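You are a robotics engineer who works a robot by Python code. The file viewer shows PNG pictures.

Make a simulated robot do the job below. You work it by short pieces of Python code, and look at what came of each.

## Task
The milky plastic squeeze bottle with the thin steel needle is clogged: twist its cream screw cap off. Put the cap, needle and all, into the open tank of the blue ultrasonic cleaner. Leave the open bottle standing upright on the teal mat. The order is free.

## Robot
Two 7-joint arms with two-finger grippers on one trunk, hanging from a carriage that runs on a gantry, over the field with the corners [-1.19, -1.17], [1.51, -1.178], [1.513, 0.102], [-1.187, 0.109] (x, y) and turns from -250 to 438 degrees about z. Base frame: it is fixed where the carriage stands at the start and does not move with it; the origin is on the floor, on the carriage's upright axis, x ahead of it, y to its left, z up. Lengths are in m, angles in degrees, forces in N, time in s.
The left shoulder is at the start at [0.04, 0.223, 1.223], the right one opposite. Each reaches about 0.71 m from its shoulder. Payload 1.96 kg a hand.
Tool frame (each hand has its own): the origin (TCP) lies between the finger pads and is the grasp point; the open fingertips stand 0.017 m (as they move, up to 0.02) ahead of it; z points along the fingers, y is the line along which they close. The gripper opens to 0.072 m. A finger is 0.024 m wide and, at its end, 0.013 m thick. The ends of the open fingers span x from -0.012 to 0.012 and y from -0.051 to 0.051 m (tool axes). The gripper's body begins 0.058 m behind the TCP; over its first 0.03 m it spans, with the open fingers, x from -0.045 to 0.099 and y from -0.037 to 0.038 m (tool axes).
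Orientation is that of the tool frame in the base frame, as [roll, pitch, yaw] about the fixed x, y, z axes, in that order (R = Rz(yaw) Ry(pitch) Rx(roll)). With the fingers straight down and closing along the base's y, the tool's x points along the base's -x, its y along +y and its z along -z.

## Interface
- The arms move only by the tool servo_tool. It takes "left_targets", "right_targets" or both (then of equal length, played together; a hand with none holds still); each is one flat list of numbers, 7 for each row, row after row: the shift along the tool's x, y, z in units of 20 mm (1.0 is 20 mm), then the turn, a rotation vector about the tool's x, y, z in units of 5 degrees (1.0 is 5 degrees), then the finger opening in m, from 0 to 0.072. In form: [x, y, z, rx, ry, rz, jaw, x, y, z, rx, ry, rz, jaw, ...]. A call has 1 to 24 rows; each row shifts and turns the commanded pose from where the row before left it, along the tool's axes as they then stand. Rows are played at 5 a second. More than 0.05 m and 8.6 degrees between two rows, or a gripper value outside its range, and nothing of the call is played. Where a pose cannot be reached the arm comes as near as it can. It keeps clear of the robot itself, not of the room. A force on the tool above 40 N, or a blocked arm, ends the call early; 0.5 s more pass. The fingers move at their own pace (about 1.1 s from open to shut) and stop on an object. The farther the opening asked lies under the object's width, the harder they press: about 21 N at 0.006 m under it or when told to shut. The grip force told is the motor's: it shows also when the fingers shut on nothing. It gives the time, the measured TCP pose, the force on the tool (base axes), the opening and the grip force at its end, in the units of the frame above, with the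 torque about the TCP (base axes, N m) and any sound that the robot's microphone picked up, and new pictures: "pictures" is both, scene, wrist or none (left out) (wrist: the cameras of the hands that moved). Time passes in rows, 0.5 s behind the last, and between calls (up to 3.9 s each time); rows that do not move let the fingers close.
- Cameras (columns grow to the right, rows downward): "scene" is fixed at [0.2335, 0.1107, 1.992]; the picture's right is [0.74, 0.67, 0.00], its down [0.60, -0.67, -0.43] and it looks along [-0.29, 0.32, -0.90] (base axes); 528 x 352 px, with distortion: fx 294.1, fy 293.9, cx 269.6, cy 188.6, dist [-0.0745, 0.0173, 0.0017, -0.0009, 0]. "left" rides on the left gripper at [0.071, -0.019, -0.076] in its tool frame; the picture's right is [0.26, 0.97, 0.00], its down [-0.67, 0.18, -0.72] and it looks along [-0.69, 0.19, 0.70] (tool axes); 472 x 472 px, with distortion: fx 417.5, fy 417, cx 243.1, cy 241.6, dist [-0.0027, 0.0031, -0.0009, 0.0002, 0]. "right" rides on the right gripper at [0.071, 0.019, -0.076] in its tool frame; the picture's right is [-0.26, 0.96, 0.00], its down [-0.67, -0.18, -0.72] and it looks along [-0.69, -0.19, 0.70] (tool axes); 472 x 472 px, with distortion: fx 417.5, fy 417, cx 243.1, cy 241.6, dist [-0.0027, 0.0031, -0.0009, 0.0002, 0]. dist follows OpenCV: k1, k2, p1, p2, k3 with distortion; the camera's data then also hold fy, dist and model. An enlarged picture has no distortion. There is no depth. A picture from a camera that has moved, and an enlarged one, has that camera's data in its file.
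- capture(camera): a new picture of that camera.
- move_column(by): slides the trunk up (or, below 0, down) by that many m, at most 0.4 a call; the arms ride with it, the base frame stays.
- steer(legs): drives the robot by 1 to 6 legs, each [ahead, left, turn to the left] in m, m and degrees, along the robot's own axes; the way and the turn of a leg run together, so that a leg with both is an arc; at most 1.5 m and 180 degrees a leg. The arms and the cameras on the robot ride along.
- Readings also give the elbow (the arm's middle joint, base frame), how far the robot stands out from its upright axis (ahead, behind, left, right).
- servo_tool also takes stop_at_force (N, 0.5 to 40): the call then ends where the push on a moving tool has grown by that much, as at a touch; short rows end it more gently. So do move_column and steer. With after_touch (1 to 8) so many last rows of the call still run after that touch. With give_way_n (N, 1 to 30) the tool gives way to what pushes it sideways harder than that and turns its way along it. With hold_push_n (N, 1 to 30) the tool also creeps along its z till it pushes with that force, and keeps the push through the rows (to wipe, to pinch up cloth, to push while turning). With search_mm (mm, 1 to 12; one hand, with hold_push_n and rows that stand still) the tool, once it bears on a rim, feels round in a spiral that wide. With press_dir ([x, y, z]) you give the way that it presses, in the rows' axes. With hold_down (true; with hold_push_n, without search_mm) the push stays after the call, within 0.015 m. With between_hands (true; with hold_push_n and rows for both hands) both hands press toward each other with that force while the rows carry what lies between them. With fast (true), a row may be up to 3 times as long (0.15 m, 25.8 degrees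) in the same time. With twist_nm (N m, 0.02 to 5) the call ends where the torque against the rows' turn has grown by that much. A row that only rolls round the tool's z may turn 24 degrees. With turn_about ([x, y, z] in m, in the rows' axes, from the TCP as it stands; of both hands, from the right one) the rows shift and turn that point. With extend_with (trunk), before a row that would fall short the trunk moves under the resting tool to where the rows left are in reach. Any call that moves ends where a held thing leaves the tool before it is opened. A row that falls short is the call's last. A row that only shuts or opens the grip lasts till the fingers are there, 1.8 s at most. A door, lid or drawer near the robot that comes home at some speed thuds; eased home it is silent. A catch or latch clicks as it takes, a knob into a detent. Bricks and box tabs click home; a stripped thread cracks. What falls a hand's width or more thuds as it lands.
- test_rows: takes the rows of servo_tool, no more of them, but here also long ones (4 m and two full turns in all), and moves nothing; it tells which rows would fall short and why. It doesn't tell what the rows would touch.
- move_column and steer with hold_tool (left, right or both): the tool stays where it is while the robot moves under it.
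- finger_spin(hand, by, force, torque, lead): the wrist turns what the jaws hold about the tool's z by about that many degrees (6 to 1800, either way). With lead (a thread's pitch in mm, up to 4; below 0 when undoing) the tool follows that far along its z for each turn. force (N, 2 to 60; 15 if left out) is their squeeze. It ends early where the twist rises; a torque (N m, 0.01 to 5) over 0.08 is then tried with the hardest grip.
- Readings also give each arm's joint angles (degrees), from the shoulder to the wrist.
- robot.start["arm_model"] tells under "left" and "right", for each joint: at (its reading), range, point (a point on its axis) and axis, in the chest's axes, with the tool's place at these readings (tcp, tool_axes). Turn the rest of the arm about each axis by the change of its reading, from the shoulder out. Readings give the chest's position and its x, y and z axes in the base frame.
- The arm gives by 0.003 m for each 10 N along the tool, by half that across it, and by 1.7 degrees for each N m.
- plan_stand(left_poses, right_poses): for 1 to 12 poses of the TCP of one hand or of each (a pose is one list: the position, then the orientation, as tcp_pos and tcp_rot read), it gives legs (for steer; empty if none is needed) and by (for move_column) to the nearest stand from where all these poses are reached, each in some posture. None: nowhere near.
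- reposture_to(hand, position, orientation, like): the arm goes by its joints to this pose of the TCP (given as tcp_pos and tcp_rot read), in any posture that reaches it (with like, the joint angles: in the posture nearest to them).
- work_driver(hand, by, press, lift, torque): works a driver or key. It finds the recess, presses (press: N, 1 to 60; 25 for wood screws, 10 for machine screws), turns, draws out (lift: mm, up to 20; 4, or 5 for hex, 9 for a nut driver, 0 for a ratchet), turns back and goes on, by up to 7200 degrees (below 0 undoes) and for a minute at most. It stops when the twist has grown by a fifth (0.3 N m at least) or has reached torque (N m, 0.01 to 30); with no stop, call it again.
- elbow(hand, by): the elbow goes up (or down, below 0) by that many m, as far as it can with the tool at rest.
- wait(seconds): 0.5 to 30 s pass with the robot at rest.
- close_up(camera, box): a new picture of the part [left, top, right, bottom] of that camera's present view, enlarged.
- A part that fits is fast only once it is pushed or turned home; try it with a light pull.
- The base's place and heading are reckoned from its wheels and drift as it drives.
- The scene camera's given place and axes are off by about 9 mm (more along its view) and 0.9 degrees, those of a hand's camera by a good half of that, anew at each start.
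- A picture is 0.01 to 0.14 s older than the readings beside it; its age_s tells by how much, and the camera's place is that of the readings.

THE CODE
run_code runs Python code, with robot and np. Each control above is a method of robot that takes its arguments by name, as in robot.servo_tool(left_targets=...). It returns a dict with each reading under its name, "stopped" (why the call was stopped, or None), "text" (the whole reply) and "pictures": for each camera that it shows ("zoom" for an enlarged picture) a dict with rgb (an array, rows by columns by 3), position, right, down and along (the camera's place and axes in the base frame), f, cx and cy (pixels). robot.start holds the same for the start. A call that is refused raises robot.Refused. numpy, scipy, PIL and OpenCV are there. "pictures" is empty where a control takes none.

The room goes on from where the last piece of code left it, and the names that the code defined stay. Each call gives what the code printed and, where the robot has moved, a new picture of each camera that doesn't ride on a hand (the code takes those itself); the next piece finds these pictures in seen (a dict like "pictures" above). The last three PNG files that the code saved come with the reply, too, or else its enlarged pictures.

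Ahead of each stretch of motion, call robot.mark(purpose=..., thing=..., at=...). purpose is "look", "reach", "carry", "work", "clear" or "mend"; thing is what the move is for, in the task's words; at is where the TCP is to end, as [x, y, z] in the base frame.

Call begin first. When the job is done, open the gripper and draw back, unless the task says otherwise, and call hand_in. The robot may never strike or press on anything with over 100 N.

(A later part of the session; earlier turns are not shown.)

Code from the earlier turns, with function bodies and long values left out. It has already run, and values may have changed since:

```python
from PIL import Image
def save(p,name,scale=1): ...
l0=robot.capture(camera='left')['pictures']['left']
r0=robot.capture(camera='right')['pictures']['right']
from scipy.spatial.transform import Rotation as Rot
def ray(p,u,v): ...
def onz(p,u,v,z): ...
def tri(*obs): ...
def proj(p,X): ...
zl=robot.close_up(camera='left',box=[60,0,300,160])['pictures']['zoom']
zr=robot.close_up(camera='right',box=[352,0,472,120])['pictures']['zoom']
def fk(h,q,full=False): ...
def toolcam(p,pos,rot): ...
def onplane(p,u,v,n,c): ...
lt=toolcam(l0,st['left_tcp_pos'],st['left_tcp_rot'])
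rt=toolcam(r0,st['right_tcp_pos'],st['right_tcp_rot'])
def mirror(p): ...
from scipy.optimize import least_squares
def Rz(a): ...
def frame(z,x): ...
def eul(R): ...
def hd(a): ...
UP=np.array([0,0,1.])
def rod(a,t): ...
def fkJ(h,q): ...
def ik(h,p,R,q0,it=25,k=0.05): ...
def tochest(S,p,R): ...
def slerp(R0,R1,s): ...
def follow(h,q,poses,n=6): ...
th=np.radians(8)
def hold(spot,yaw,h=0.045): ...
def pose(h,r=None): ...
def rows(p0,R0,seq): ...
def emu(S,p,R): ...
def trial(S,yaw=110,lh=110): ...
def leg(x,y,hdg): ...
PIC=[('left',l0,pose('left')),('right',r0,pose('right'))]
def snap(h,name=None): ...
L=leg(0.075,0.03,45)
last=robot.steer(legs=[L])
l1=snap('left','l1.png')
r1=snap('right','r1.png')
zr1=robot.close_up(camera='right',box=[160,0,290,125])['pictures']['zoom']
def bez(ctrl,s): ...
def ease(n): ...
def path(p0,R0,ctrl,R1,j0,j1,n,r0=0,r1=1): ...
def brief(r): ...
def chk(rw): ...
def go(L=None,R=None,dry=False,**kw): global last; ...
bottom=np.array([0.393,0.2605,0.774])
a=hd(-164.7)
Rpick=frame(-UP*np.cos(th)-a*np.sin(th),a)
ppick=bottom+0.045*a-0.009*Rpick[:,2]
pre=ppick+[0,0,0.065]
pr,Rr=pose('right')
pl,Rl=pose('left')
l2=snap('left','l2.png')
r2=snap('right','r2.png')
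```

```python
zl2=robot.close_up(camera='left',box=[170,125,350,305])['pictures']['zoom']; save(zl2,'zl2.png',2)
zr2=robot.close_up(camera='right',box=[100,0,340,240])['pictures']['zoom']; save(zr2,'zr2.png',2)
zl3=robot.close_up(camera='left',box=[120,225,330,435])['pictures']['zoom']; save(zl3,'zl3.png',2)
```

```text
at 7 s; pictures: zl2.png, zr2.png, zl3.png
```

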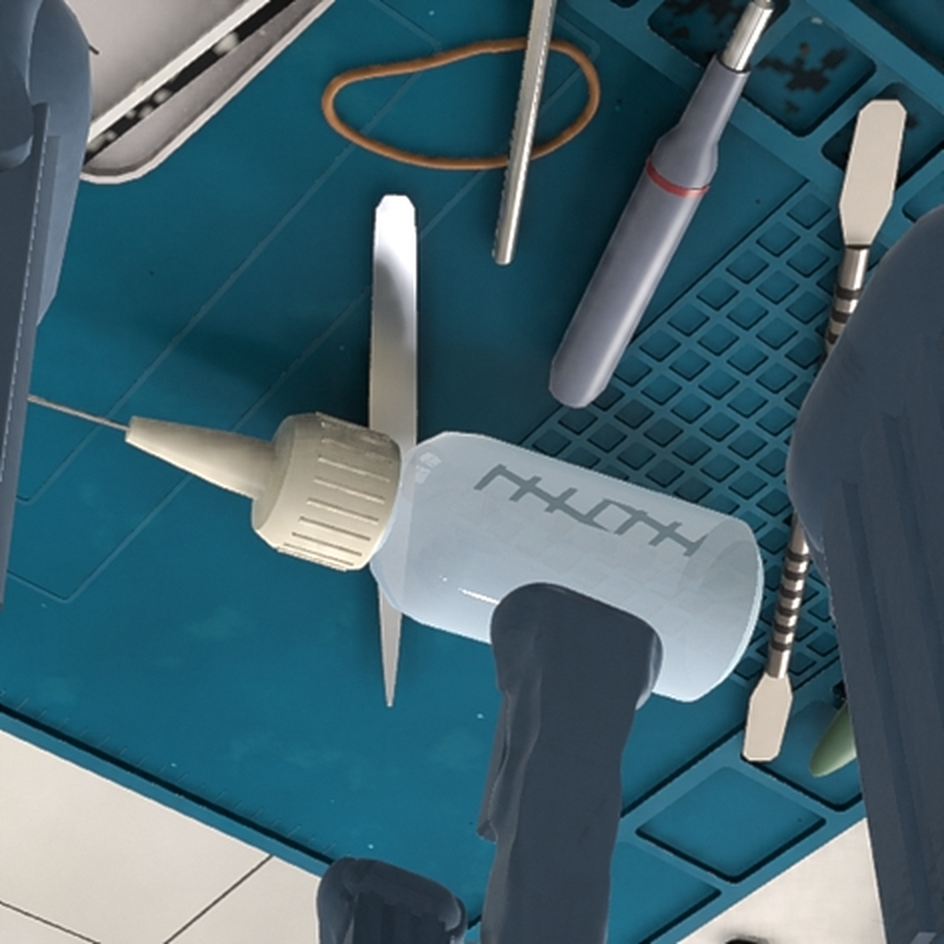

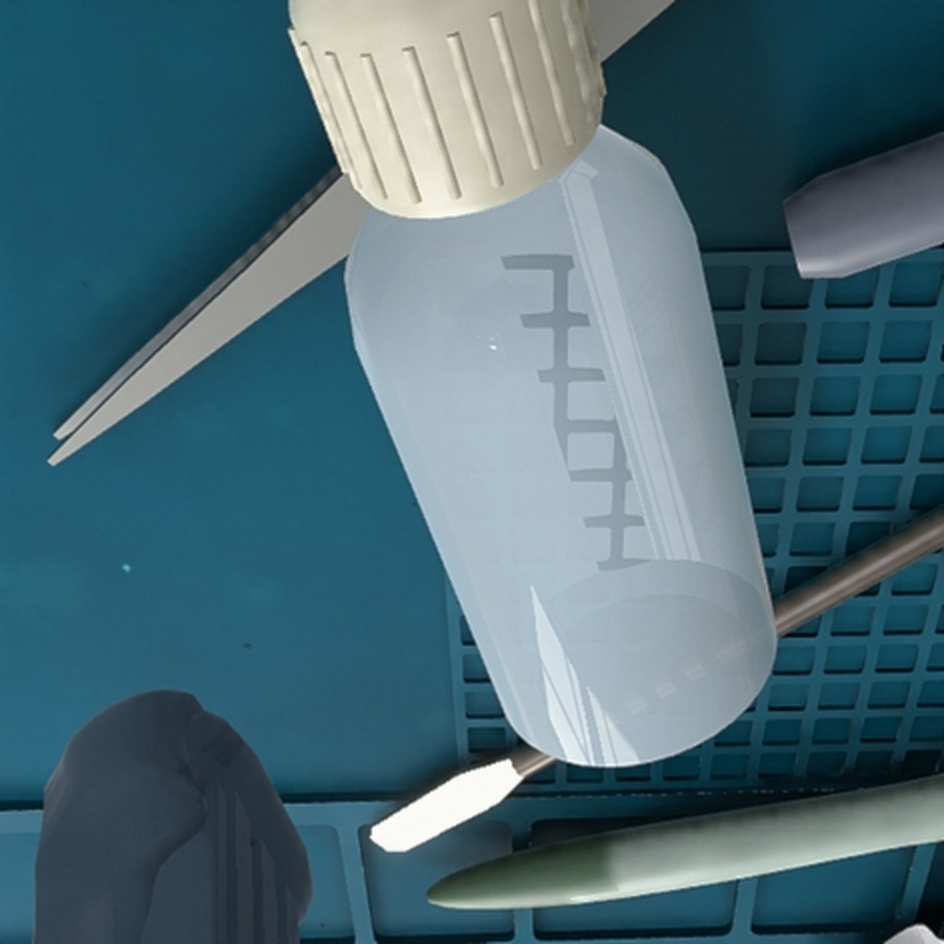

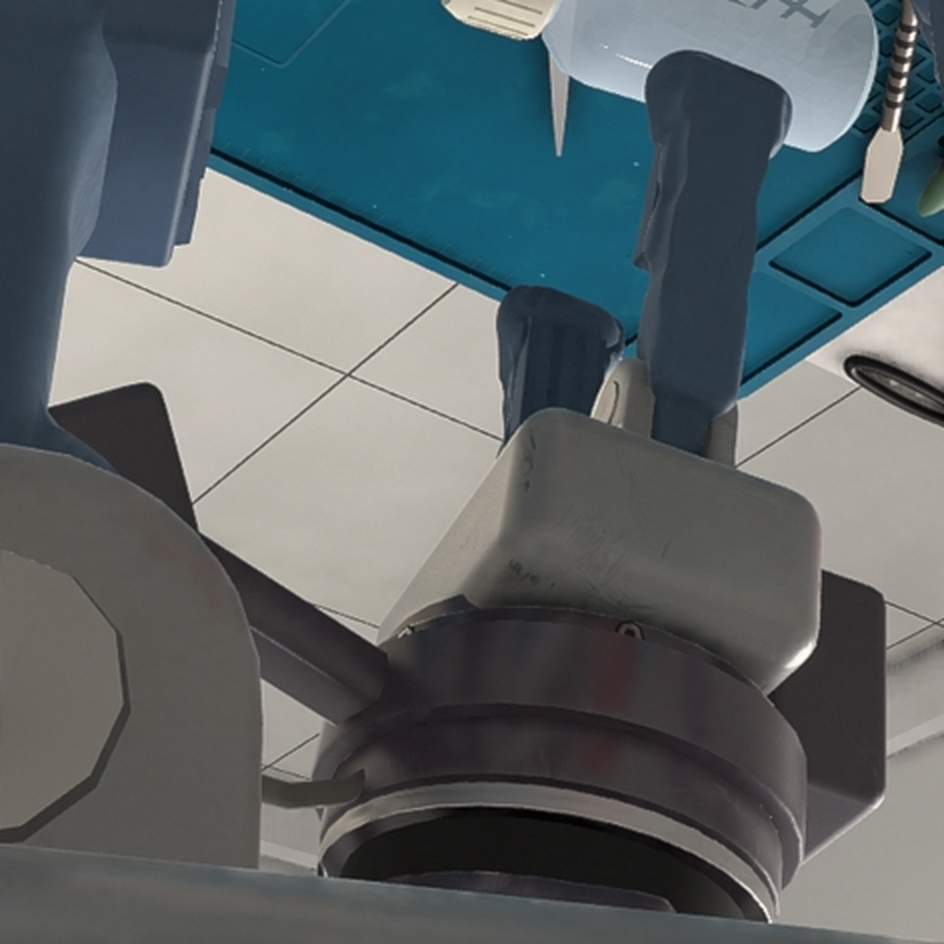

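```python
def corr(p,c,drift=None):
    q=dict(p);C=np.column_stack([p['right'],p['down'],p['along']])
    q['position']=np.array(p['position'])+C@c[:3];C=C@Rot.from_rotvec(c[3:6]).as_matrix()
    if drift is not None:
        Z=Rz(np.degrees(drift[2]));q['position']=Z@q['position']+[drift[0],drift[1],0];C=Z@C
    q['right'],q['down'],q['along']=C.T;return q
V={'l0':(l0,'left',0,0),'zl':(zl,'left',0,0),'zr':(zr,'right',0,1),'r0':(r0,'right',0,1),'r1':(r1,'right',1,2),'zr1':(zr1,'right',1,2),'r2':(r2,'right',1,3),'zr2':(zr2,'right',1,3),'l2':(l2,'left',1,4),'zl2':(zl2,'left',1,4),'zl3':(zl3,'left',1,4)}
F={'tweez':dict(zl=(141,56),zr=(651,85),zr1=(53,274),zr2=(51,462),zl2=(390,706)),
'speck':dict(zl=(161,143),zr=(657,218),zr1=(30,391),zr2=(126,568),zl2=(480,716)),
'dark':dict(zl=(215,216),zr=(750,292),zr1=(75,508),zr2=(247,646)),
'speck2':dict(zr=(302,374),r2=(85,320),zl2=(371,846)),
'spud':dict(zl=(266,383),zr=(843,533),zr1=(68,751),zr2=(378,845),zl2=(758,760)),
'spud2':dict(zl=(842,138),zl2=(884,100),r1=(593,170)),
'brush':dict(zl=(283,426),zr=(895,585),zr1=(82,820),zr2=(428,896),zl2=(815,774)),
'spot':dict(zl=(309,526),zr=(909,750),r2=(450,497)),
'ball':dict(zl=(924,153),r1=(622,180),l2=(712,251)),
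'twb':dict(zr1=(842,148),zl2=(395,196)),
'pin':dict(zr1=(772,286),zl2=(503,260)),
'red':dict(l0=(820,107),l2=(855,214)),
'teal':dict(l0=(778,162),r1=(754,289),l2=(888,284)),
'pen':dict(zl=(528,43),zr1=(611,402),zr2=(792,238),zl2=(571,390)),
'mark1':dict(zl=(394,18),zr1=(428,315),zr2=(502,262),zl2=(477,487)),
'mark7':dict(zl=(417,216),zr1=(372,581),zr2=(598,565),zl2=(686,555)),
}
G={'left':(lt,[((890,835),(225,760)),((808,563),(249,461)),((747,638),(243,556))]),
   'right':(rt,[((800,704),(258,771)),((773,470),(279,556)),((773,550),(329,620))])}
names=list(F)
X0=np.array([tri(*[(V[k][0],u/2,v/2) for k,(u,v) in F[n].items()])[0] for n in names])
def unpack(x): return {'left':x[:6],'right':x[6:12]},x[12:15],x[15:21],x[21:51].reshape(5,6),x[51:].reshape(-1,3)
def resid(x,show=False):
    c,dr,g,pe,X=unpack(x);r=[]
    cams={k:corr(p,c[h]+pe[i],dr if s==0 else None) for k,(p,h,s,i) in V.items()}
    for n,Xi in zip(names,X):
        for k,(u,v) in F[n].items():
            e=(proj(cams[k],Xi)-[u/2,v/2])/cams[k]['f']*417/(0.6 if n not in('pen','brush','red','teal','pin') else 1.2);r+=list(e)
            if show and np.abs(e).max()>1.5: print(n,k,e)
    for h,(p,obs) in G.items():
        q=corr(p,c[h])
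        for Xg,(o1,o2) in zip([g[:3],[g[3],g[4],g[5]],[-g[3],g[4],g[5]]],obs):
            for s,o in((1,o1),(-1,o2)):
                e=(proj(q,np.array(Xg)*[1,s,1])-np.array(o)/2)/1.5;r+=list(e)
                if show and np.abs(e).max()>1.5: print(h,Xg,e)
    for h in c: r+=list(c[h][:3]/0.003)+list(c[h][3:]/np.radians(0.45))
    r+=list(dr/[0.004,0.004,np.radians(0.3)])
    r+=list((pe/([0.0005]*3+[np.radians(0.1)]*3)).ravel())
    return np.array(r)
x0=np.r_[np.zeros(15),0.012,0.025,-0.048,0.007,0.031,-0.015,np.zeros(30),X0.ravel()]
sol=least_squares(resid,x0,x_scale=0.001,loss='soft_l1');CAL,dr,g,pe,X=unpack(sol.x)
print(np.sqrt(np.mean(resid(sol.x,True)**2)))
for h in CAL: print(h,CAL[h][:3],np.degrees(CAL[h][3:]))
print(dr,g)
for n,x in zip(names,X): print(n,x)
```

```text
right [np.float64(0.0069554019452069534), np.float64(0.028303747829341058), np.float64(-0.016298609020737945)] [1.5662 0.0414]
0.4595197986172979
left [-0.0041  0.0006  0.0082] [-0.132  -0.0245  0.0185]
right [-0.0054 -0.0006 -0.0064] [-0.3183 -0.4621  0.0869]
[-0.0004 -0.0012 -0.0011] [ 0.0098  0.0244 -0.0452  0.007   0.0283 -0.0163]
tweez [0.3816 0.1844 0.7504]
speck [0.4027 0.188  0.7446]
dark [0.4169 0.2016 0.7447]
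speck2 [0.4115 0.1386 0.7446]
spud [0.4561 0.2164 0.7482]
spud2 [0.358  0.3457 0.7471]
brush [0.465  0.2234 0.7518]
spot [0.4997 0.232  0.743 ]
ball [0.3562 0.366  0.7464]
twb [0.3071 0.2829 0.7462]
pin [0.3294 0.284  0.7468]
red [0.3106 0.4262 0.8574]
teal [0.3315 0.42   0.8611]
pen [0.3565 0.2702 0.7486]
mark1 [0.3606 0.2389 0.7448]
mark7 [0.4036 0.2501 0.7454]
at 7 s; pictures: none, as the robot has not moved
```

```python
from PIL import ImageDraw
def overlay(p,lines,name,cam=None,scale=2):
    im=Image.fromarray(p['rgb']);im=im.resize((im.width*scale,im.height*scale),Image.LANCZOS);d=ImageDraw.Draw(im)
    for ln in lines:
        col=ln[1] if isinstance(ln,tuple) else 'red';pts=ln[0] if isinstance(ln,tuple) else ln
        uv=[tuple(proj(cam or p,x)*scale) for x in pts]
        if len(uv)==1: d.ellipse([uv[0][0]-3,uv[0][1]-3,uv[0][0]+3,uv[0][1]+3],outline=col)
        else: d.line(uv,fill=col,width=1)
    im.save(name)
def tiprect(y0,y1,z,w=0.012): return [np.array(v) for v in[(w,y0,z),(w,y1,z),(-w,y1,z),(-w,y0,z),(w,y0,z)]]
fl=[tiprect(s*0.038,s*0.051,0.017) for s in(1,-1)]
overlay(l1,fl,'o1.png',corr(lt,CAL['left']));overlay(r0,fl,'o2.png',corr(rt,CAL['right']))
pr,Rr=pose('right')
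fl=[[pr+Rr@v for v in tiprect(s*0.029,s*0.042,0.019)] for s in(1,-1)]+[[pr+Rr@v for v in tiprect(-0.037,0.038,-0.058,0.025)]]+[[pr+Rr@np.array([g[0],g[1],g[2]])]]
overlay(zl3,fl,'o3.png',corr(zl3,CAL['left']))
```

```text
at 7 s; pictures: o1.png, o2.png, o3.png
```

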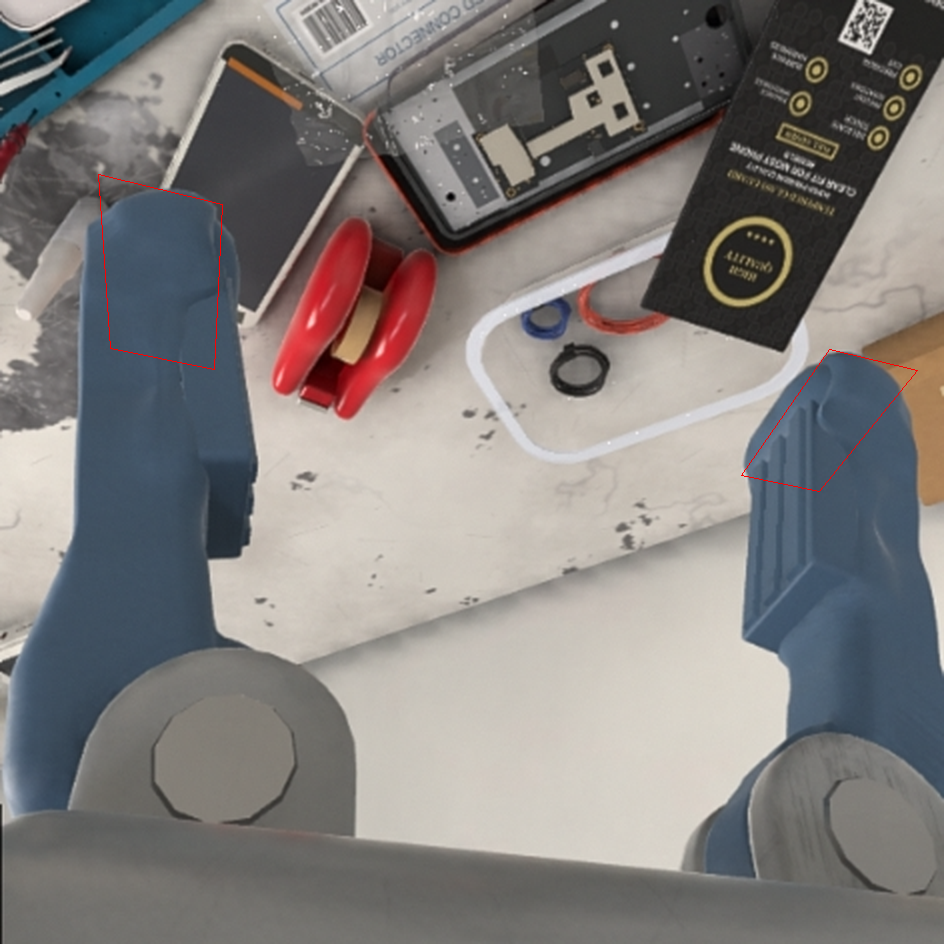

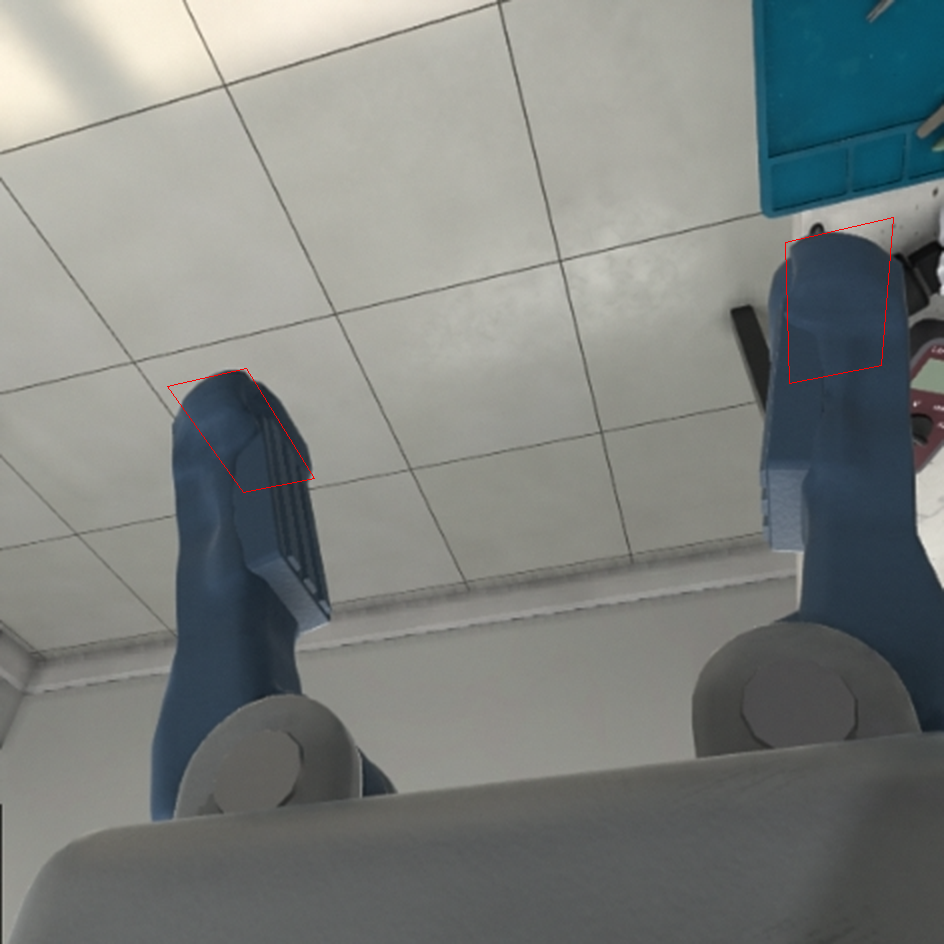

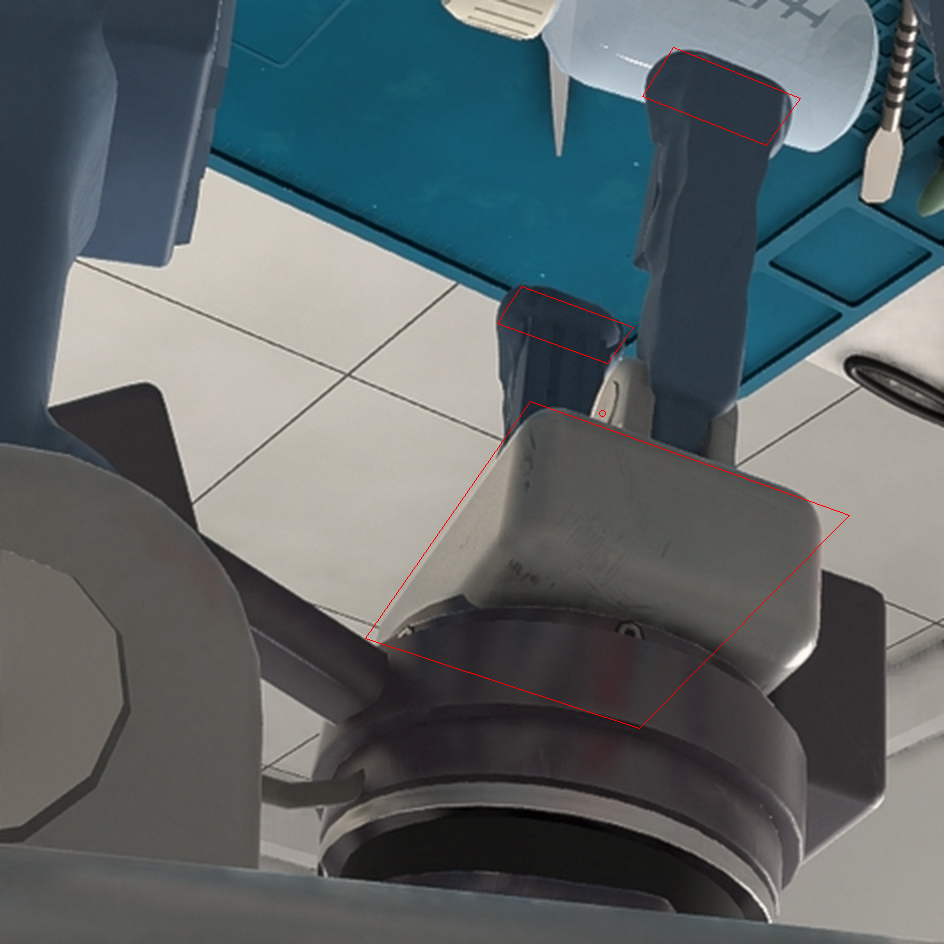

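```python
cl2=corr(zl2,CAL['left']);cr2=corr(zr2,CAL['right']);cr1=corr(zr1,CAL['right']);cl3=corr(zl3,CAL['left'])
def raydist(p,u,v,c,ax):
    o,d=ray(p,u/2,v/2);n=np.cross(d,ax);n/=np.linalg.norm(n)
    t=np.linalg.lstsq(np.column_stack([ax,-d]),o-c,rcond=None)[0][0]
    return abs((o-c)@n),t
def circ(p,u,v,c,ax):
    return np.linalg.norm(onplane(p,u/2,v/2,ax,c@ax)-c)
body=[(cr2,356,345),(cr2,503,712),(cr2,696,235),(cr2,773,615),(cr1,343,292),(cr1,281,610),(cr1,570,342),(cr1,494,660),(cl2,490,436),(cl2,740,519),(cl2,405,614),(cl2,680,700)]
cap=[(cr2,296,45),(cr2,345,172),(cr2,590,5),(cr2,604,90),(cr1,417,92),(cr1,401,180),(cr1,586,145),(cr1,566,225),(cl2,320,413),(cl2,385,434),(cl2,278,553),(cl2,340,570)]
bot=[(cr2,615,767),(cr2,700,746),(cr2,660,560),(cr1,415,703),(cr1,340,684),(cl2,763,580),(cl2,742,660)]
def bax(x): return np.array([np.cos(x[3])*np.cos(x[4]),np.sin(x[3])*np.cos(x[4]),np.sin(x[4])])
def rb(x):
    ax=bax(x);c=x[:3]
    return [raydist(*o,c,ax)[0]-x[5] for o in body]+[raydist(*o,c,ax)[0]-x[6] for o in cap]+[0.5*(circ(*o,c,ax)-(x[5]-0.001)) for o in bot]+[raydist(cl2,129,429,c,ax)[0]]
s=least_squares(rb,[0.4,0.255,0.763,np.radians(-164.7),0,0.018,0.012],x_scale=0.001);print(s.x,np.degrees(s.x[3:5]),np.abs(s.fun).max())
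bottom=s.x[:3];a=bax(s.x)
for n,o in dict(sh=(cl2,480,434),capb=(cl2,392,438),capb2=(cl2,352,570),capt=(cl2,290,415),capt2=(cl2,254,532),rib=(cl2,318,412),cone=(cl2,129,429),b=(cl2,745,521)).items(): print(n,raydist(*o,bottom,a))
pen=[(cr2,830,173),(cr2,943,133),(cr2,845,277),(cr2,943,244),(cr1,645,369),(cr1,920,416),(cr1,635,443),(cr1,910,486),(cl2,556,362),(cl2,647,172),(cl2,607,386),(cl2,708,190)]
def rp(x):
    ax=bax(np.r_[0,0,0,x[2],x[3]]);c=np.array([x[0],0.275,x[1]]);return [raydist(*o,c,ax)[0]-x[4] for o in pen]
s2=least_squares(rp,[0.355,0.749,np.radians(113),0,0.005],x_scale=0.001);print('pen',s2.x,np.abs(s2.fun).max())
c3=toolcam(cl3,pr,eul(Rr))
for y in (0.0,0.015): print('bump',onplane(c3,884/2,598/2,[0,1,0],y),onplane(c3,884/2,795/2,[0,1,0],y))
print('cam',onplane(c3,152/2,383/2,[0,1,0],0.035))
print('flange',raydist(c3,803,760,np.zeros(3),UP),raydist(c3,320,740,np.zeros(3),UP))
czr=corr(zr,CAL['right'],dr);print('mat edge',onz(czr,190/2,10/2,0.747),'table edge',onz(czr,385/2,850/2,0.743))
cL=corr(l2,CAL['left']);print('phone',onz(cL,165/2,275/2,0.748),onz(cL,215/2,316/2,0.748),onz(cL,385/2,320/2,0.748))
```

```text
[ 0.4053  0.2545  0.7626 -2.8929  0.0065  0.0179  0.0128] [-165.7534    0.3743] 0.0010338783623506966
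sh (np.float64(0.01792131724983086), np.float64(0.05510458686866407))
capb (np.float64(0.012458188543314486), np.float64(0.07053923574908212))
capb2 (np.float64(0.012241240397320663), np.float64(0.07049934982607824))
capt (np.float64(0.01090997011971057), np.float64(0.08960688135913686))
capt2 (np.float64(0.010708514422173998), np.float64(0.08971502123917645))
rib (np.float64(0.012899058030811688), np.float64(0.08493856427385667))
cone (np.float64(0.00024356819474926654), np.float64(0.1161565562592074))
b (np.float64(0.017553849319938978), np.float64(0.00014603821982363518))
pen [ 0.3549  0.7492  1.8697 -0.1339  0.0052] 0.0006979606576746422
bump [-0.0515  0.     -0.0425] [-0.0516  0.     -0.0766]
bump [-0.0432  0.015  -0.0532] [-0.0434  0.015  -0.0852]
cam [ 0.0749  0.035  -0.0735]
flange (np.float64(0.033848055372820644), np.float64(-0.08399296902496832)) (np.float64(0.035000298888417686), np.float64(-0.09221588362575107))
mat edge [0.356  0.1241 0.747 ] table edge [0.4947 0.1498 0.743 ]
phone [0.1842 0.2222 0.748 ] [0.2092 0.2158 0.748 ] [0.2685 0.2584 0.748 ]
at 7 s; pictures: none, as the robot has not moved
```

```python
ZM=0.7446
a=hd(-165.6);th=np.radians(10)
perp=np.cross(a,UP);print(perp)   # toward +y
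dn=-UP*np.cos(np.radians(4))+perp*np.sin(np.radians(4))
Rpick=frame(dn*np.cos(th)-a*np.sin(th),a);ppick=bottom+0.0415*a-0.011*Rpick[:,2];print(ppick)
pr,Rr=pose('right')
robot.mark(purpose='reach',thing='squeeze bottle',at=[float(v) for v in ppick])
go(R=path(pr,Rr,[ppick-0.04*dn,ppick],Rpick,0.056,0.048,8,0,0.5),stop_at_force=4)
l3=snap('left');r3=snap('right','r3.png')
z=robot.close_up(camera='left',box=[170,125,350,305])['pictures']['zoom']; save(z,'zl4.png',2)
```

```text
[-0.2487  0.9686  0.    ]
[0.3635 0.2429 0.7734]
[(8, np.float64(0.012), np.float64(1.5))] every row is in reach
stopped: stopped in row 8 (right hand): the force on the tool changed by as much as was asked; the commanded pose now lies on the row's line, as far along as the tool got
clock: 10.6
left_tcp_pos: [0.2194, 0.4012, 0.9804]
left_tcp_rot: [-179.9, 0.2, 112.1]
left_contact_force: [-0.2, 0.9, 0.2]
left_wrist_torque: [0.01, -0.02, 0.01]
left_grip_width: 0.0399
left_grip_force: 0.0
left_joint angles: [137.8, -10.7, 4.2, 113.9, -5.7, -23.0, -100.2]
left_elbow: [0.1201, 0.3152, 1.3936]
right_tcp_pos: [0.3633, 0.2426, 0.779]
right_tcp_rot: [175.8, 9.9, -166.3]
right_contact_force: [0.6, -0.6, 0.4]
right_wrist_torque: [-0.01, -0.05, 0.02]
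right_grip_width: 0.0481
right_grip_force: 0.1
right_joint angles: [88.7, -12.8, 29.5, 82.6, 33.1, 5.1, 39.9]
right_elbow: [0.3868, 0.1258, 1.1932]
right joints allow a turn about the tool's z of: [330.0, -220.0]
trunk travel left (down, up): [-0.545, 0.295]
robot x, y, heading: [0.071, 0.0271, 45.2]
stands out: [0.408, 0.094, 0.282, 0.284]
chest position: [0.0747, 0.0292, 1.2228]
chest axes: [[0.7087, 0.7055, 0.0], [-0.7055, 0.7087, 0.0], [0.0, 0.0, 1.0]]
stopped in row 8 (right hand): the force on the tool changed by as much as was asked; the commanded pose now lies on the row's line, as far along as the tool got
at 11 s; pictures: scene, r3.png, zl4.png
```

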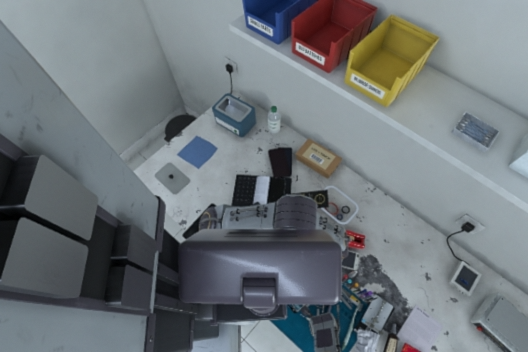

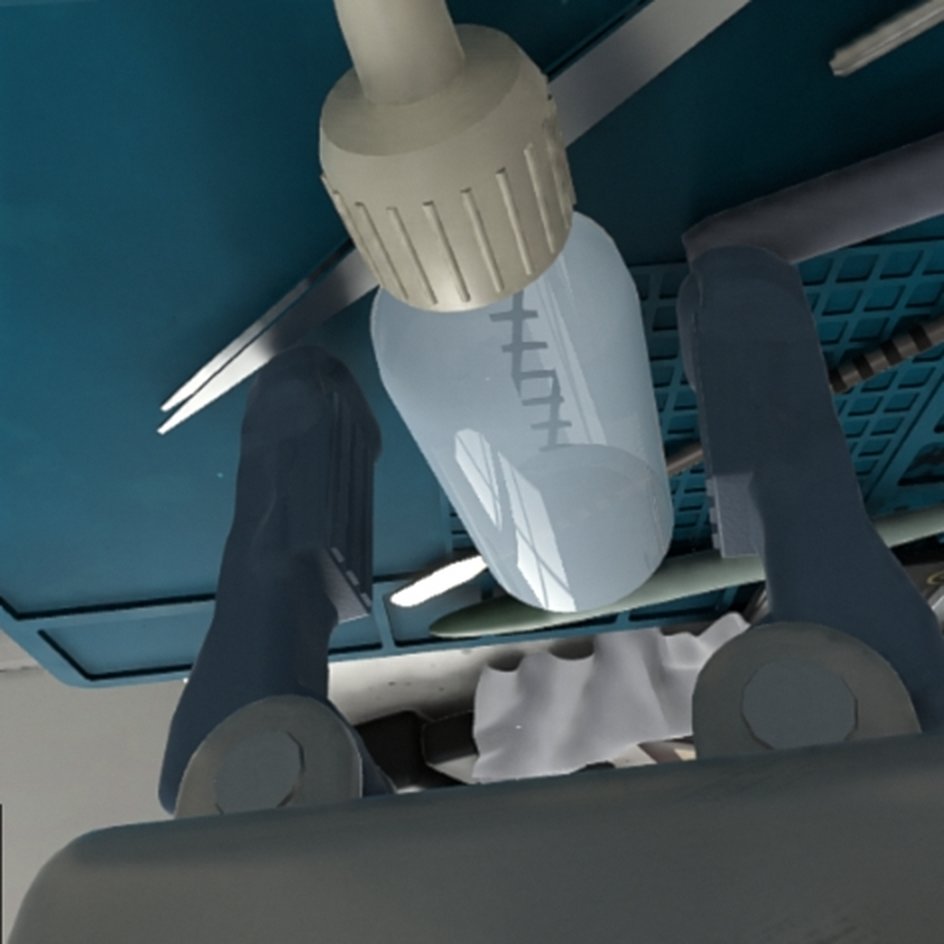

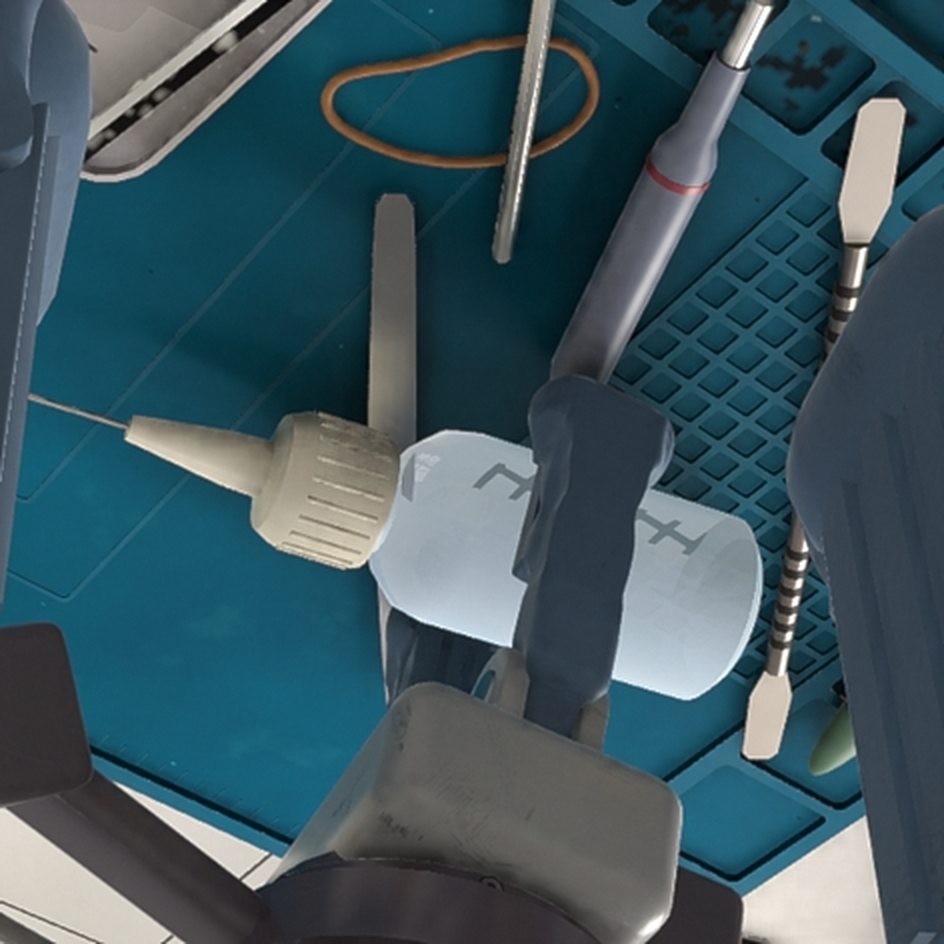

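```python
zl4=z
pr,Rr=pose('right')
c3=corr(r3,CAL['right']);c4=corr(zl4,CAL['left'])
Xd=dict(zip(names,X))
for n,uv in dict(speck=(220,475),tweez=(159,431),brush=(429,631),spud=(394,601),spot=(447,681)).items(): print(n,proj(c3,Xd[n])*2-uv)
print('bottle in tool',Rr.T@(bottom+0.0415*a-pr))
def ringpts(c,ax,r):
    R=frame(ax,[0.3,0.5,0.81]);return [c+r*(np.cos(t)*R[:,0]+np.sin(t)*R[:,1]) for t in np.linspace(0,2*np.pi,40)]
def bottlelines(b,ax): return [(ringpts(b+t*ax,ax,r),'yellow') for t,r in[(0,0.0175),(0.055,0.018),(0.0705,0.0124),(0.0897,0.0108)]]
fl=[[pr+Rr@v for v in tiprect(s*0.0245,s*0.0375,0.0198)] for s in(1,-1)]
overlay(r3,fl+bottlelines(bottom,a),'o1.png',c3);overlay(zl4,fl+bottlelines(bottom,a),'o2.png',c4)
pen2=pen+[(c3,712,214),(c3,943,133),(c3,800,262),(c3,943,215)]
def rp(x):
    ax=bax(np.r_[0,0,0,x[2],x[3]]);c=np.array([x[0],0.275,x[1]]);return [raydist(*o,c,ax)[0]-x[4] for o in pen2]
s2=least_squares(rp,[0.355,0.749,np.radians(113),0,0.005],x_scale=0.001);print('pen',s2.x,np.abs(s2.fun).max())
```

```text
speck [-4.654  -3.4509]
tweez [-3.1692 -4.1836]
brush [-3.5385 -3.2815]
spud [-0.7664  0.4919]
spot [ 15.0054 -31.4452]
bottle in tool [ 0.0007 -0.0001  0.0165]
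pen [0.3541 0.7505 1.9377 0.0586 0.0052] 0.0007638412497156903
at 11 s; pictures: o1.png, o2.png
```

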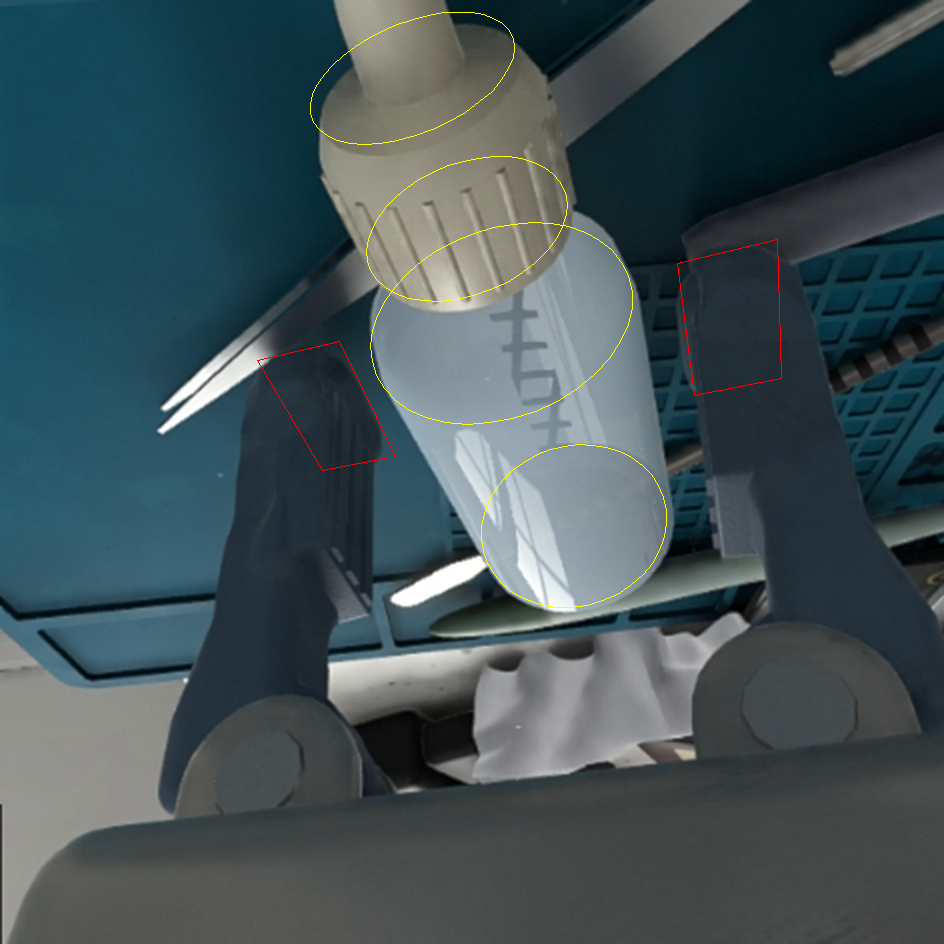

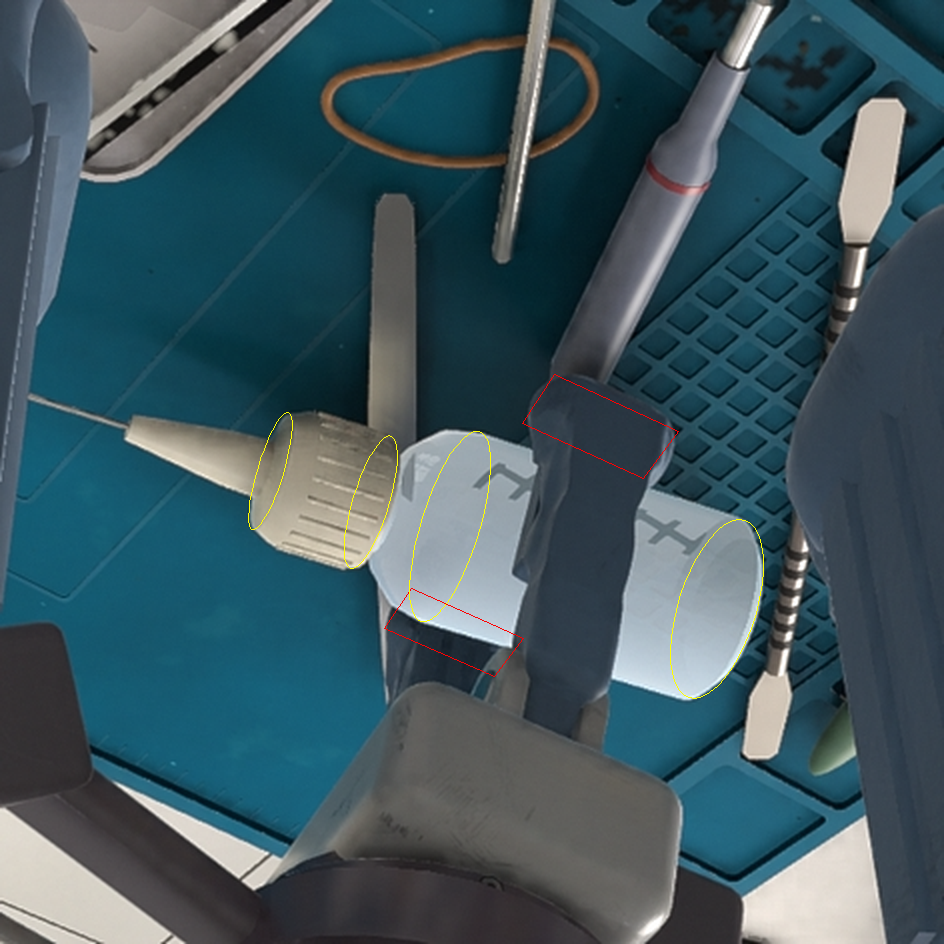

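```python
th=np.radians(13)
dn=-UP*np.cos(np.radians(6))+perp*np.sin(np.radians(6))
Rpick=frame(dn*np.cos(th)-a*np.sin(th),a);ppick=bottom+0.038*a-0.0112*Rpick[:,2];print(ppick)
robot.mark(purpose='reach',thing='squeeze bottle',at=[float(v) for v in ppick])
go(R=path(pr,Rr,[ppick],Rpick,0.048,0.042,4),stop_at_force=5)
r4=snap('right','r4.png')
pr,Rr=pose('right');print('bottle in tool',Rr.T@(bottom+0.038*a-pr))
```

```text
[0.3663 0.2433 0.7735]
[(4, np.float64(0.002), np.float64(1.1))] every row is in reach
stopped: stopped in row 3 (right hand): the force on the tool changed by as much as was asked; the commanded pose now lies on the row's line, as far along as the tool got
clock: 11.8
left_tcp_pos: [0.2195, 0.4012, 0.9805]
left_tcp_rot: [-179.9, 0.2, 112.1]
left_contact_force: [0.3, 0.7, -0.3]
left_wrist_torque: [0.02, -0.01, -0.03]
left_grip_width: 0.0399
left_grip_force: 0.2
left_joint angles: [137.7, -10.8, 4.2, 113.9, -5.7, -23.0, -100.2]
left_elbow: [0.1201, 0.3152, 1.3936]
right_tcp_pos: [0.364, 0.2448, 0.7795]
right_tcp_rot: [175.1, 10.9, -166.3]
right_contact_force: [0.4, -0.7, 2.0]
right_wrist_torque: [0.04, 0.05, 0.03]
right_grip_width: 0.0423
right_grip_force: 0.1
right_joint angles: [88.0, -12.0, 31.0, 82.9, 34.5, 7.5, 39.1]
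right_elbow: [0.3909, 0.1254, 1.1885]
right joints allow a turn about the tool's z of: [330.0, -220.0]
trunk travel left (down, up): [-0.545, 0.295]
robot x, y, heading: [0.071, 0.0271, 45.2]
stands out: [0.408, 0.094, 0.282, 0.283]
chest position: [0.0747, 0.0292, 1.223]
chest axes: [[0.7088, 0.7055, 0.0], [-0.7055, 0.7088, 0.0], [0.0, 0.0, 1.0]]
stopped in row 3 (right hand): the force on the tool changed by as much as was asked; the commanded pose now lies on the row's line, as far along as the tool got
bottle in tool [-0.0012 -0.0024  0.0173]
at 12 s; pictures: scene, r4.png
```

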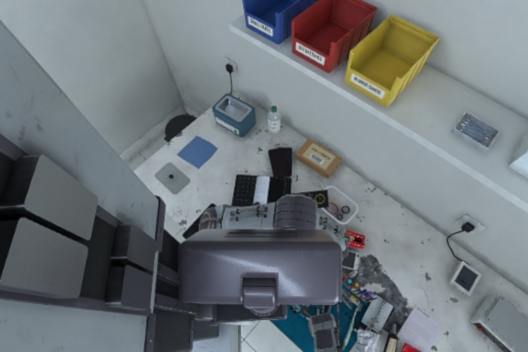

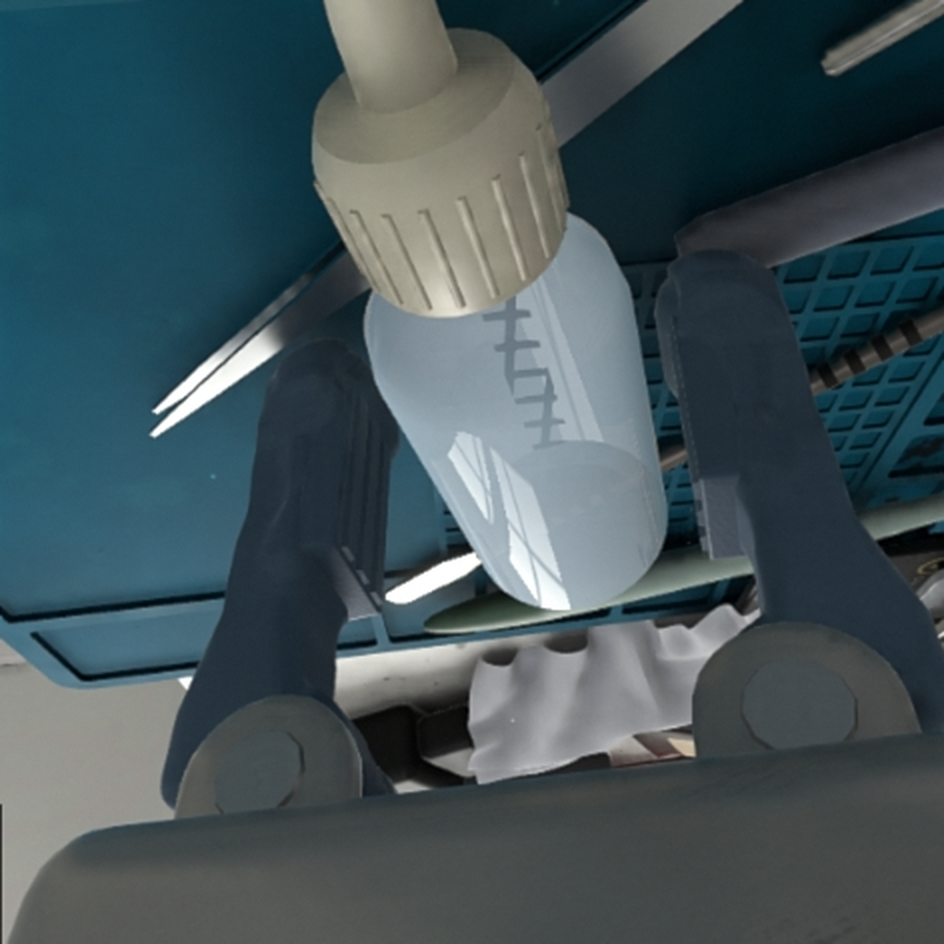

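```python
th=np.radians(17)
dn=-UP
Rpick=frame(dn*np.cos(th)-a*np.sin(th),a);ppick=bottom+0.026*a-0.009*Rpick[:,2];print(ppick)
pr,Rr=pose('right')
top=ppick.copy();top[2]=pr[2]+0.001
seq=[(pr+[0.001,0,0.002],slerp(Rr,Rpick,0.1),0.046),(pr*0.6+top*0.4+[0,0,0.003],slerp(Rr,Rpick,0.4),0.046),(pr*0.15+top*0.85+[0,0,0.002],slerp(Rr,Rpick,0.8),0.046),(top,Rpick,0.046),(top*0.6+ppick*0.4,Rpick,0.046),(top*0.25+ppick*0.75,Rpick,0.046),(ppick,Rpick,0.046)]
robot.mark(purpose='mend',thing='squeeze bottle',at=[float(v) for v in ppick])
go(R=seq,stop_at_force=5)
r5=snap('right','r5.png')
zl5=robot.close_up(camera='left',box=[170,125,350,305])['pictures']['zoom']; save(zl5,'zl5.png',2)
pr,Rr=pose('right');print('bottle in tool',Rr.T@(bottom+0.026*a-pr))
```

```text
[0.3776 0.2473 0.7712]
[(7, np.float64(0.006), np.float64(3.1))] every row is in reach
stopped: stopped in row 7 (right hand): the force on the tool changed by as much as was asked; the commanded pose now lies on the row's line, as far along as the tool got
clock: 14.1
left_tcp_pos: [0.2195, 0.4012, 0.9804]
left_tcp_rot: [-179.9, 0.2, 112.1]
left_contact_force: [-0.1, -0.6, -0.3]
left_wrist_torque: [-0.03, -0.01, -0.02]
left_grip_width: 0.0399
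left_grip_force: 0.0
left_joint angles: [137.5, -10.8, 4.1, 113.8, -5.7, -22.8, -100.2]
left_elbow: [0.1201, 0.3152, 1.3936]
right_tcp_pos: [0.3761, 0.2461, 0.7738]
right_tcp_rot: [179.6, 17.5, -165.9]
right_contact_force: [1.1, -0.3, 0.7]
right_wrist_torque: [-0.03, 0.04, -0.06]
right_grip_width: 0.0458
right_grip_force: 0.0
right_joint angles: [81.2, -11.9, 37.9, 74.7, 48.5, 11.6, 33.7]
right_elbow: [0.3857, 0.1194, 1.1617]
right joints allow a turn about the tool's z of: [330.0, -220.0]
trunk travel left (down, up): [-0.545, 0.295]
robot x, y, heading: [0.071, 0.0271, 45.2]
stands out: [0.408, 0.094, 0.282, 0.283]
chest position: [0.0755, 0.0298, 1.2239]
chest axes: [[0.7087, 0.7055, 0.0], [-0.7055, 0.7087, -0.0001], [0.0, 0.0, 1.0]]
stopped in row 7 (right hand): the force on the tool changed by as much as was asked; the commanded pose now lies on the row's line, as far along as the tool got
bottle in tool [-0.0008  0.0008  0.012 ]
at 14 s; pictures: scene, r5.png, zl5.png
```

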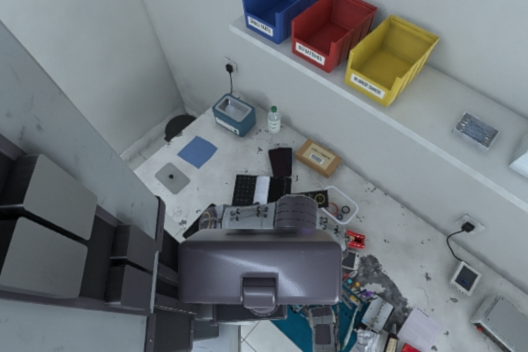

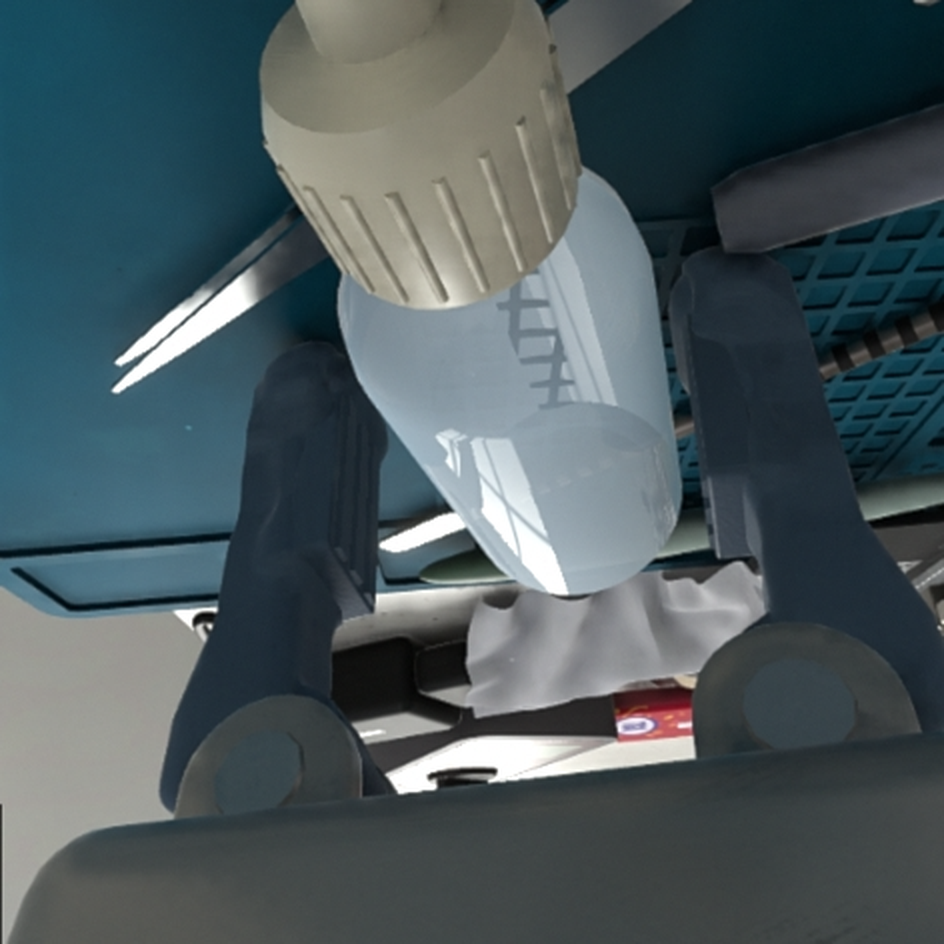

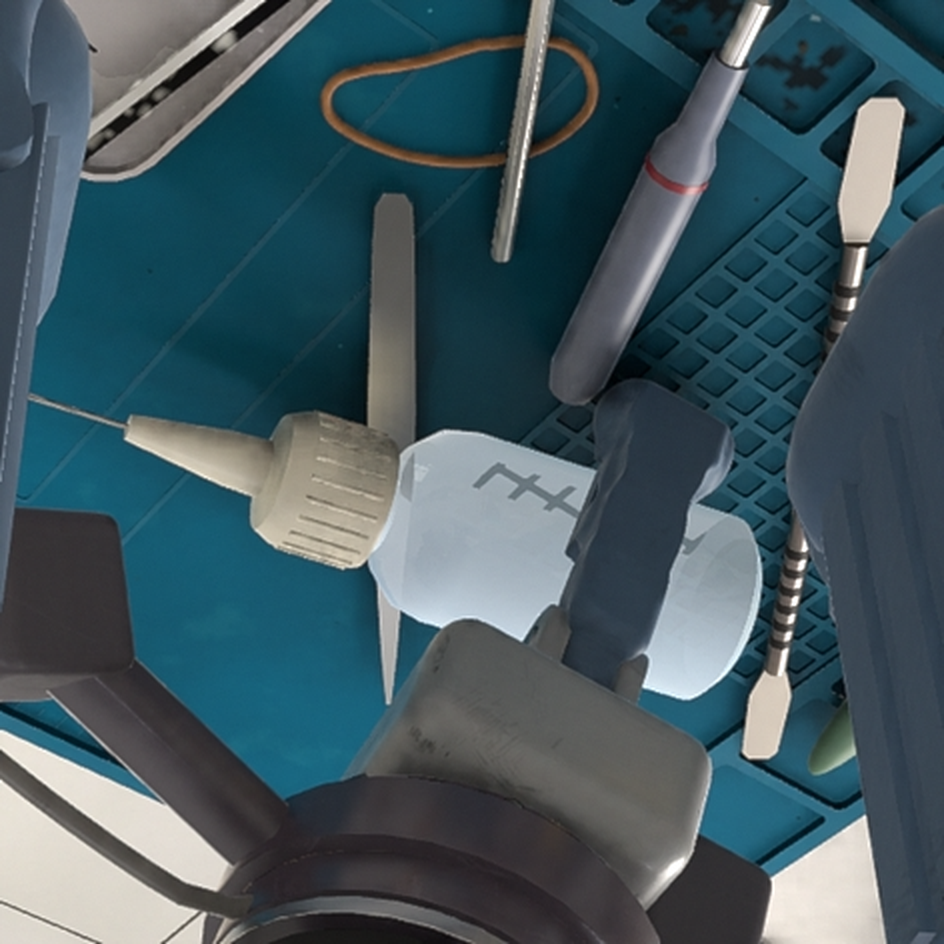

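```python
pr,Rr=pose('right')
pg=pr+[0,0,0.0005]
robot.mark(purpose='reach',thing='squeeze bottle',at=[float(v) for v in pg])
go(R=[(pg,Rr,0.024)]*3)
r6=snap('right','r6.png')
c6=corr(r6,CAL['right']);c5=corr(r5,CAL['right'])
for n,uv in dict(speck=(189,427),tweez=(113,391),brush=(419,574),spud=(384,548)).items(): print(n,proj(c5,Xd[n])*2-uv)
overlay(r5,bottlelines(bottom,a),'o1.png',c5)
```

```text
[(3, np.float64(0.0), np.float64(0.0))] every row is in reach
stopped: None
clock: 15.6
left_tcp_pos: [0.2195, 0.4011, 0.9805]
left_tcp_rot: [-179.9, 0.2, 112.1]
left_contact_force: [-0.1, 0.5, 0.1]
left_mean force: [0.0, -0.14, -0.39]
left_wrist_torque: [-0.01, -0.01, 0.03]
left_grip_width: 0.0399
left_grip_force: 0.0
left_joint angles: [137.5, -10.8, 4.1, 113.8, -5.7, -22.8, -100.2]
left_elbow: [0.1201, 0.3152, 1.3936]
right_tcp_pos: [0.3765, 0.2461, 0.7742]
right_tcp_rot: [-179.9, 17.8, -165.8]
right_contact_force: [0.0, 0.6, -0.1]
right_mean force: [0.14, 0.44, 0.77]
right_wrist_torque: [-0.03, 0.0, 0.02]
right_grip_width: 0.0325
right_grip_force: 20.7
right_joint angles: [81.2, -12.3, 37.8, 74.3, 49.0, 11.4, 33.8]
right_elbow: [0.3839, 0.1271, 1.1634]
right joints allow a turn about the tool's z of: [330.0, -220.0]
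trunk travel left (down, up): [-0.545, 0.295]
robot x, y, heading: [0.071, 0.0271, 45.2]
stands out: [0.408, 0.094, 0.282, 0.283]
chest position: [0.0755, 0.0297, 1.224]
chest axes: [[0.7088, 0.7054, 0.0], [-0.7054, 0.7088, 0.0], [0.0, 0.0, 1.0]]
speck [-14.677  -10.5917]
tweez [-15.3722 -14.5909]
brush [-7.4958 -4.9931]
spud [-6.8935 -5.1377]
at 16 s; pictures: scene, r6.png, o1.png
```

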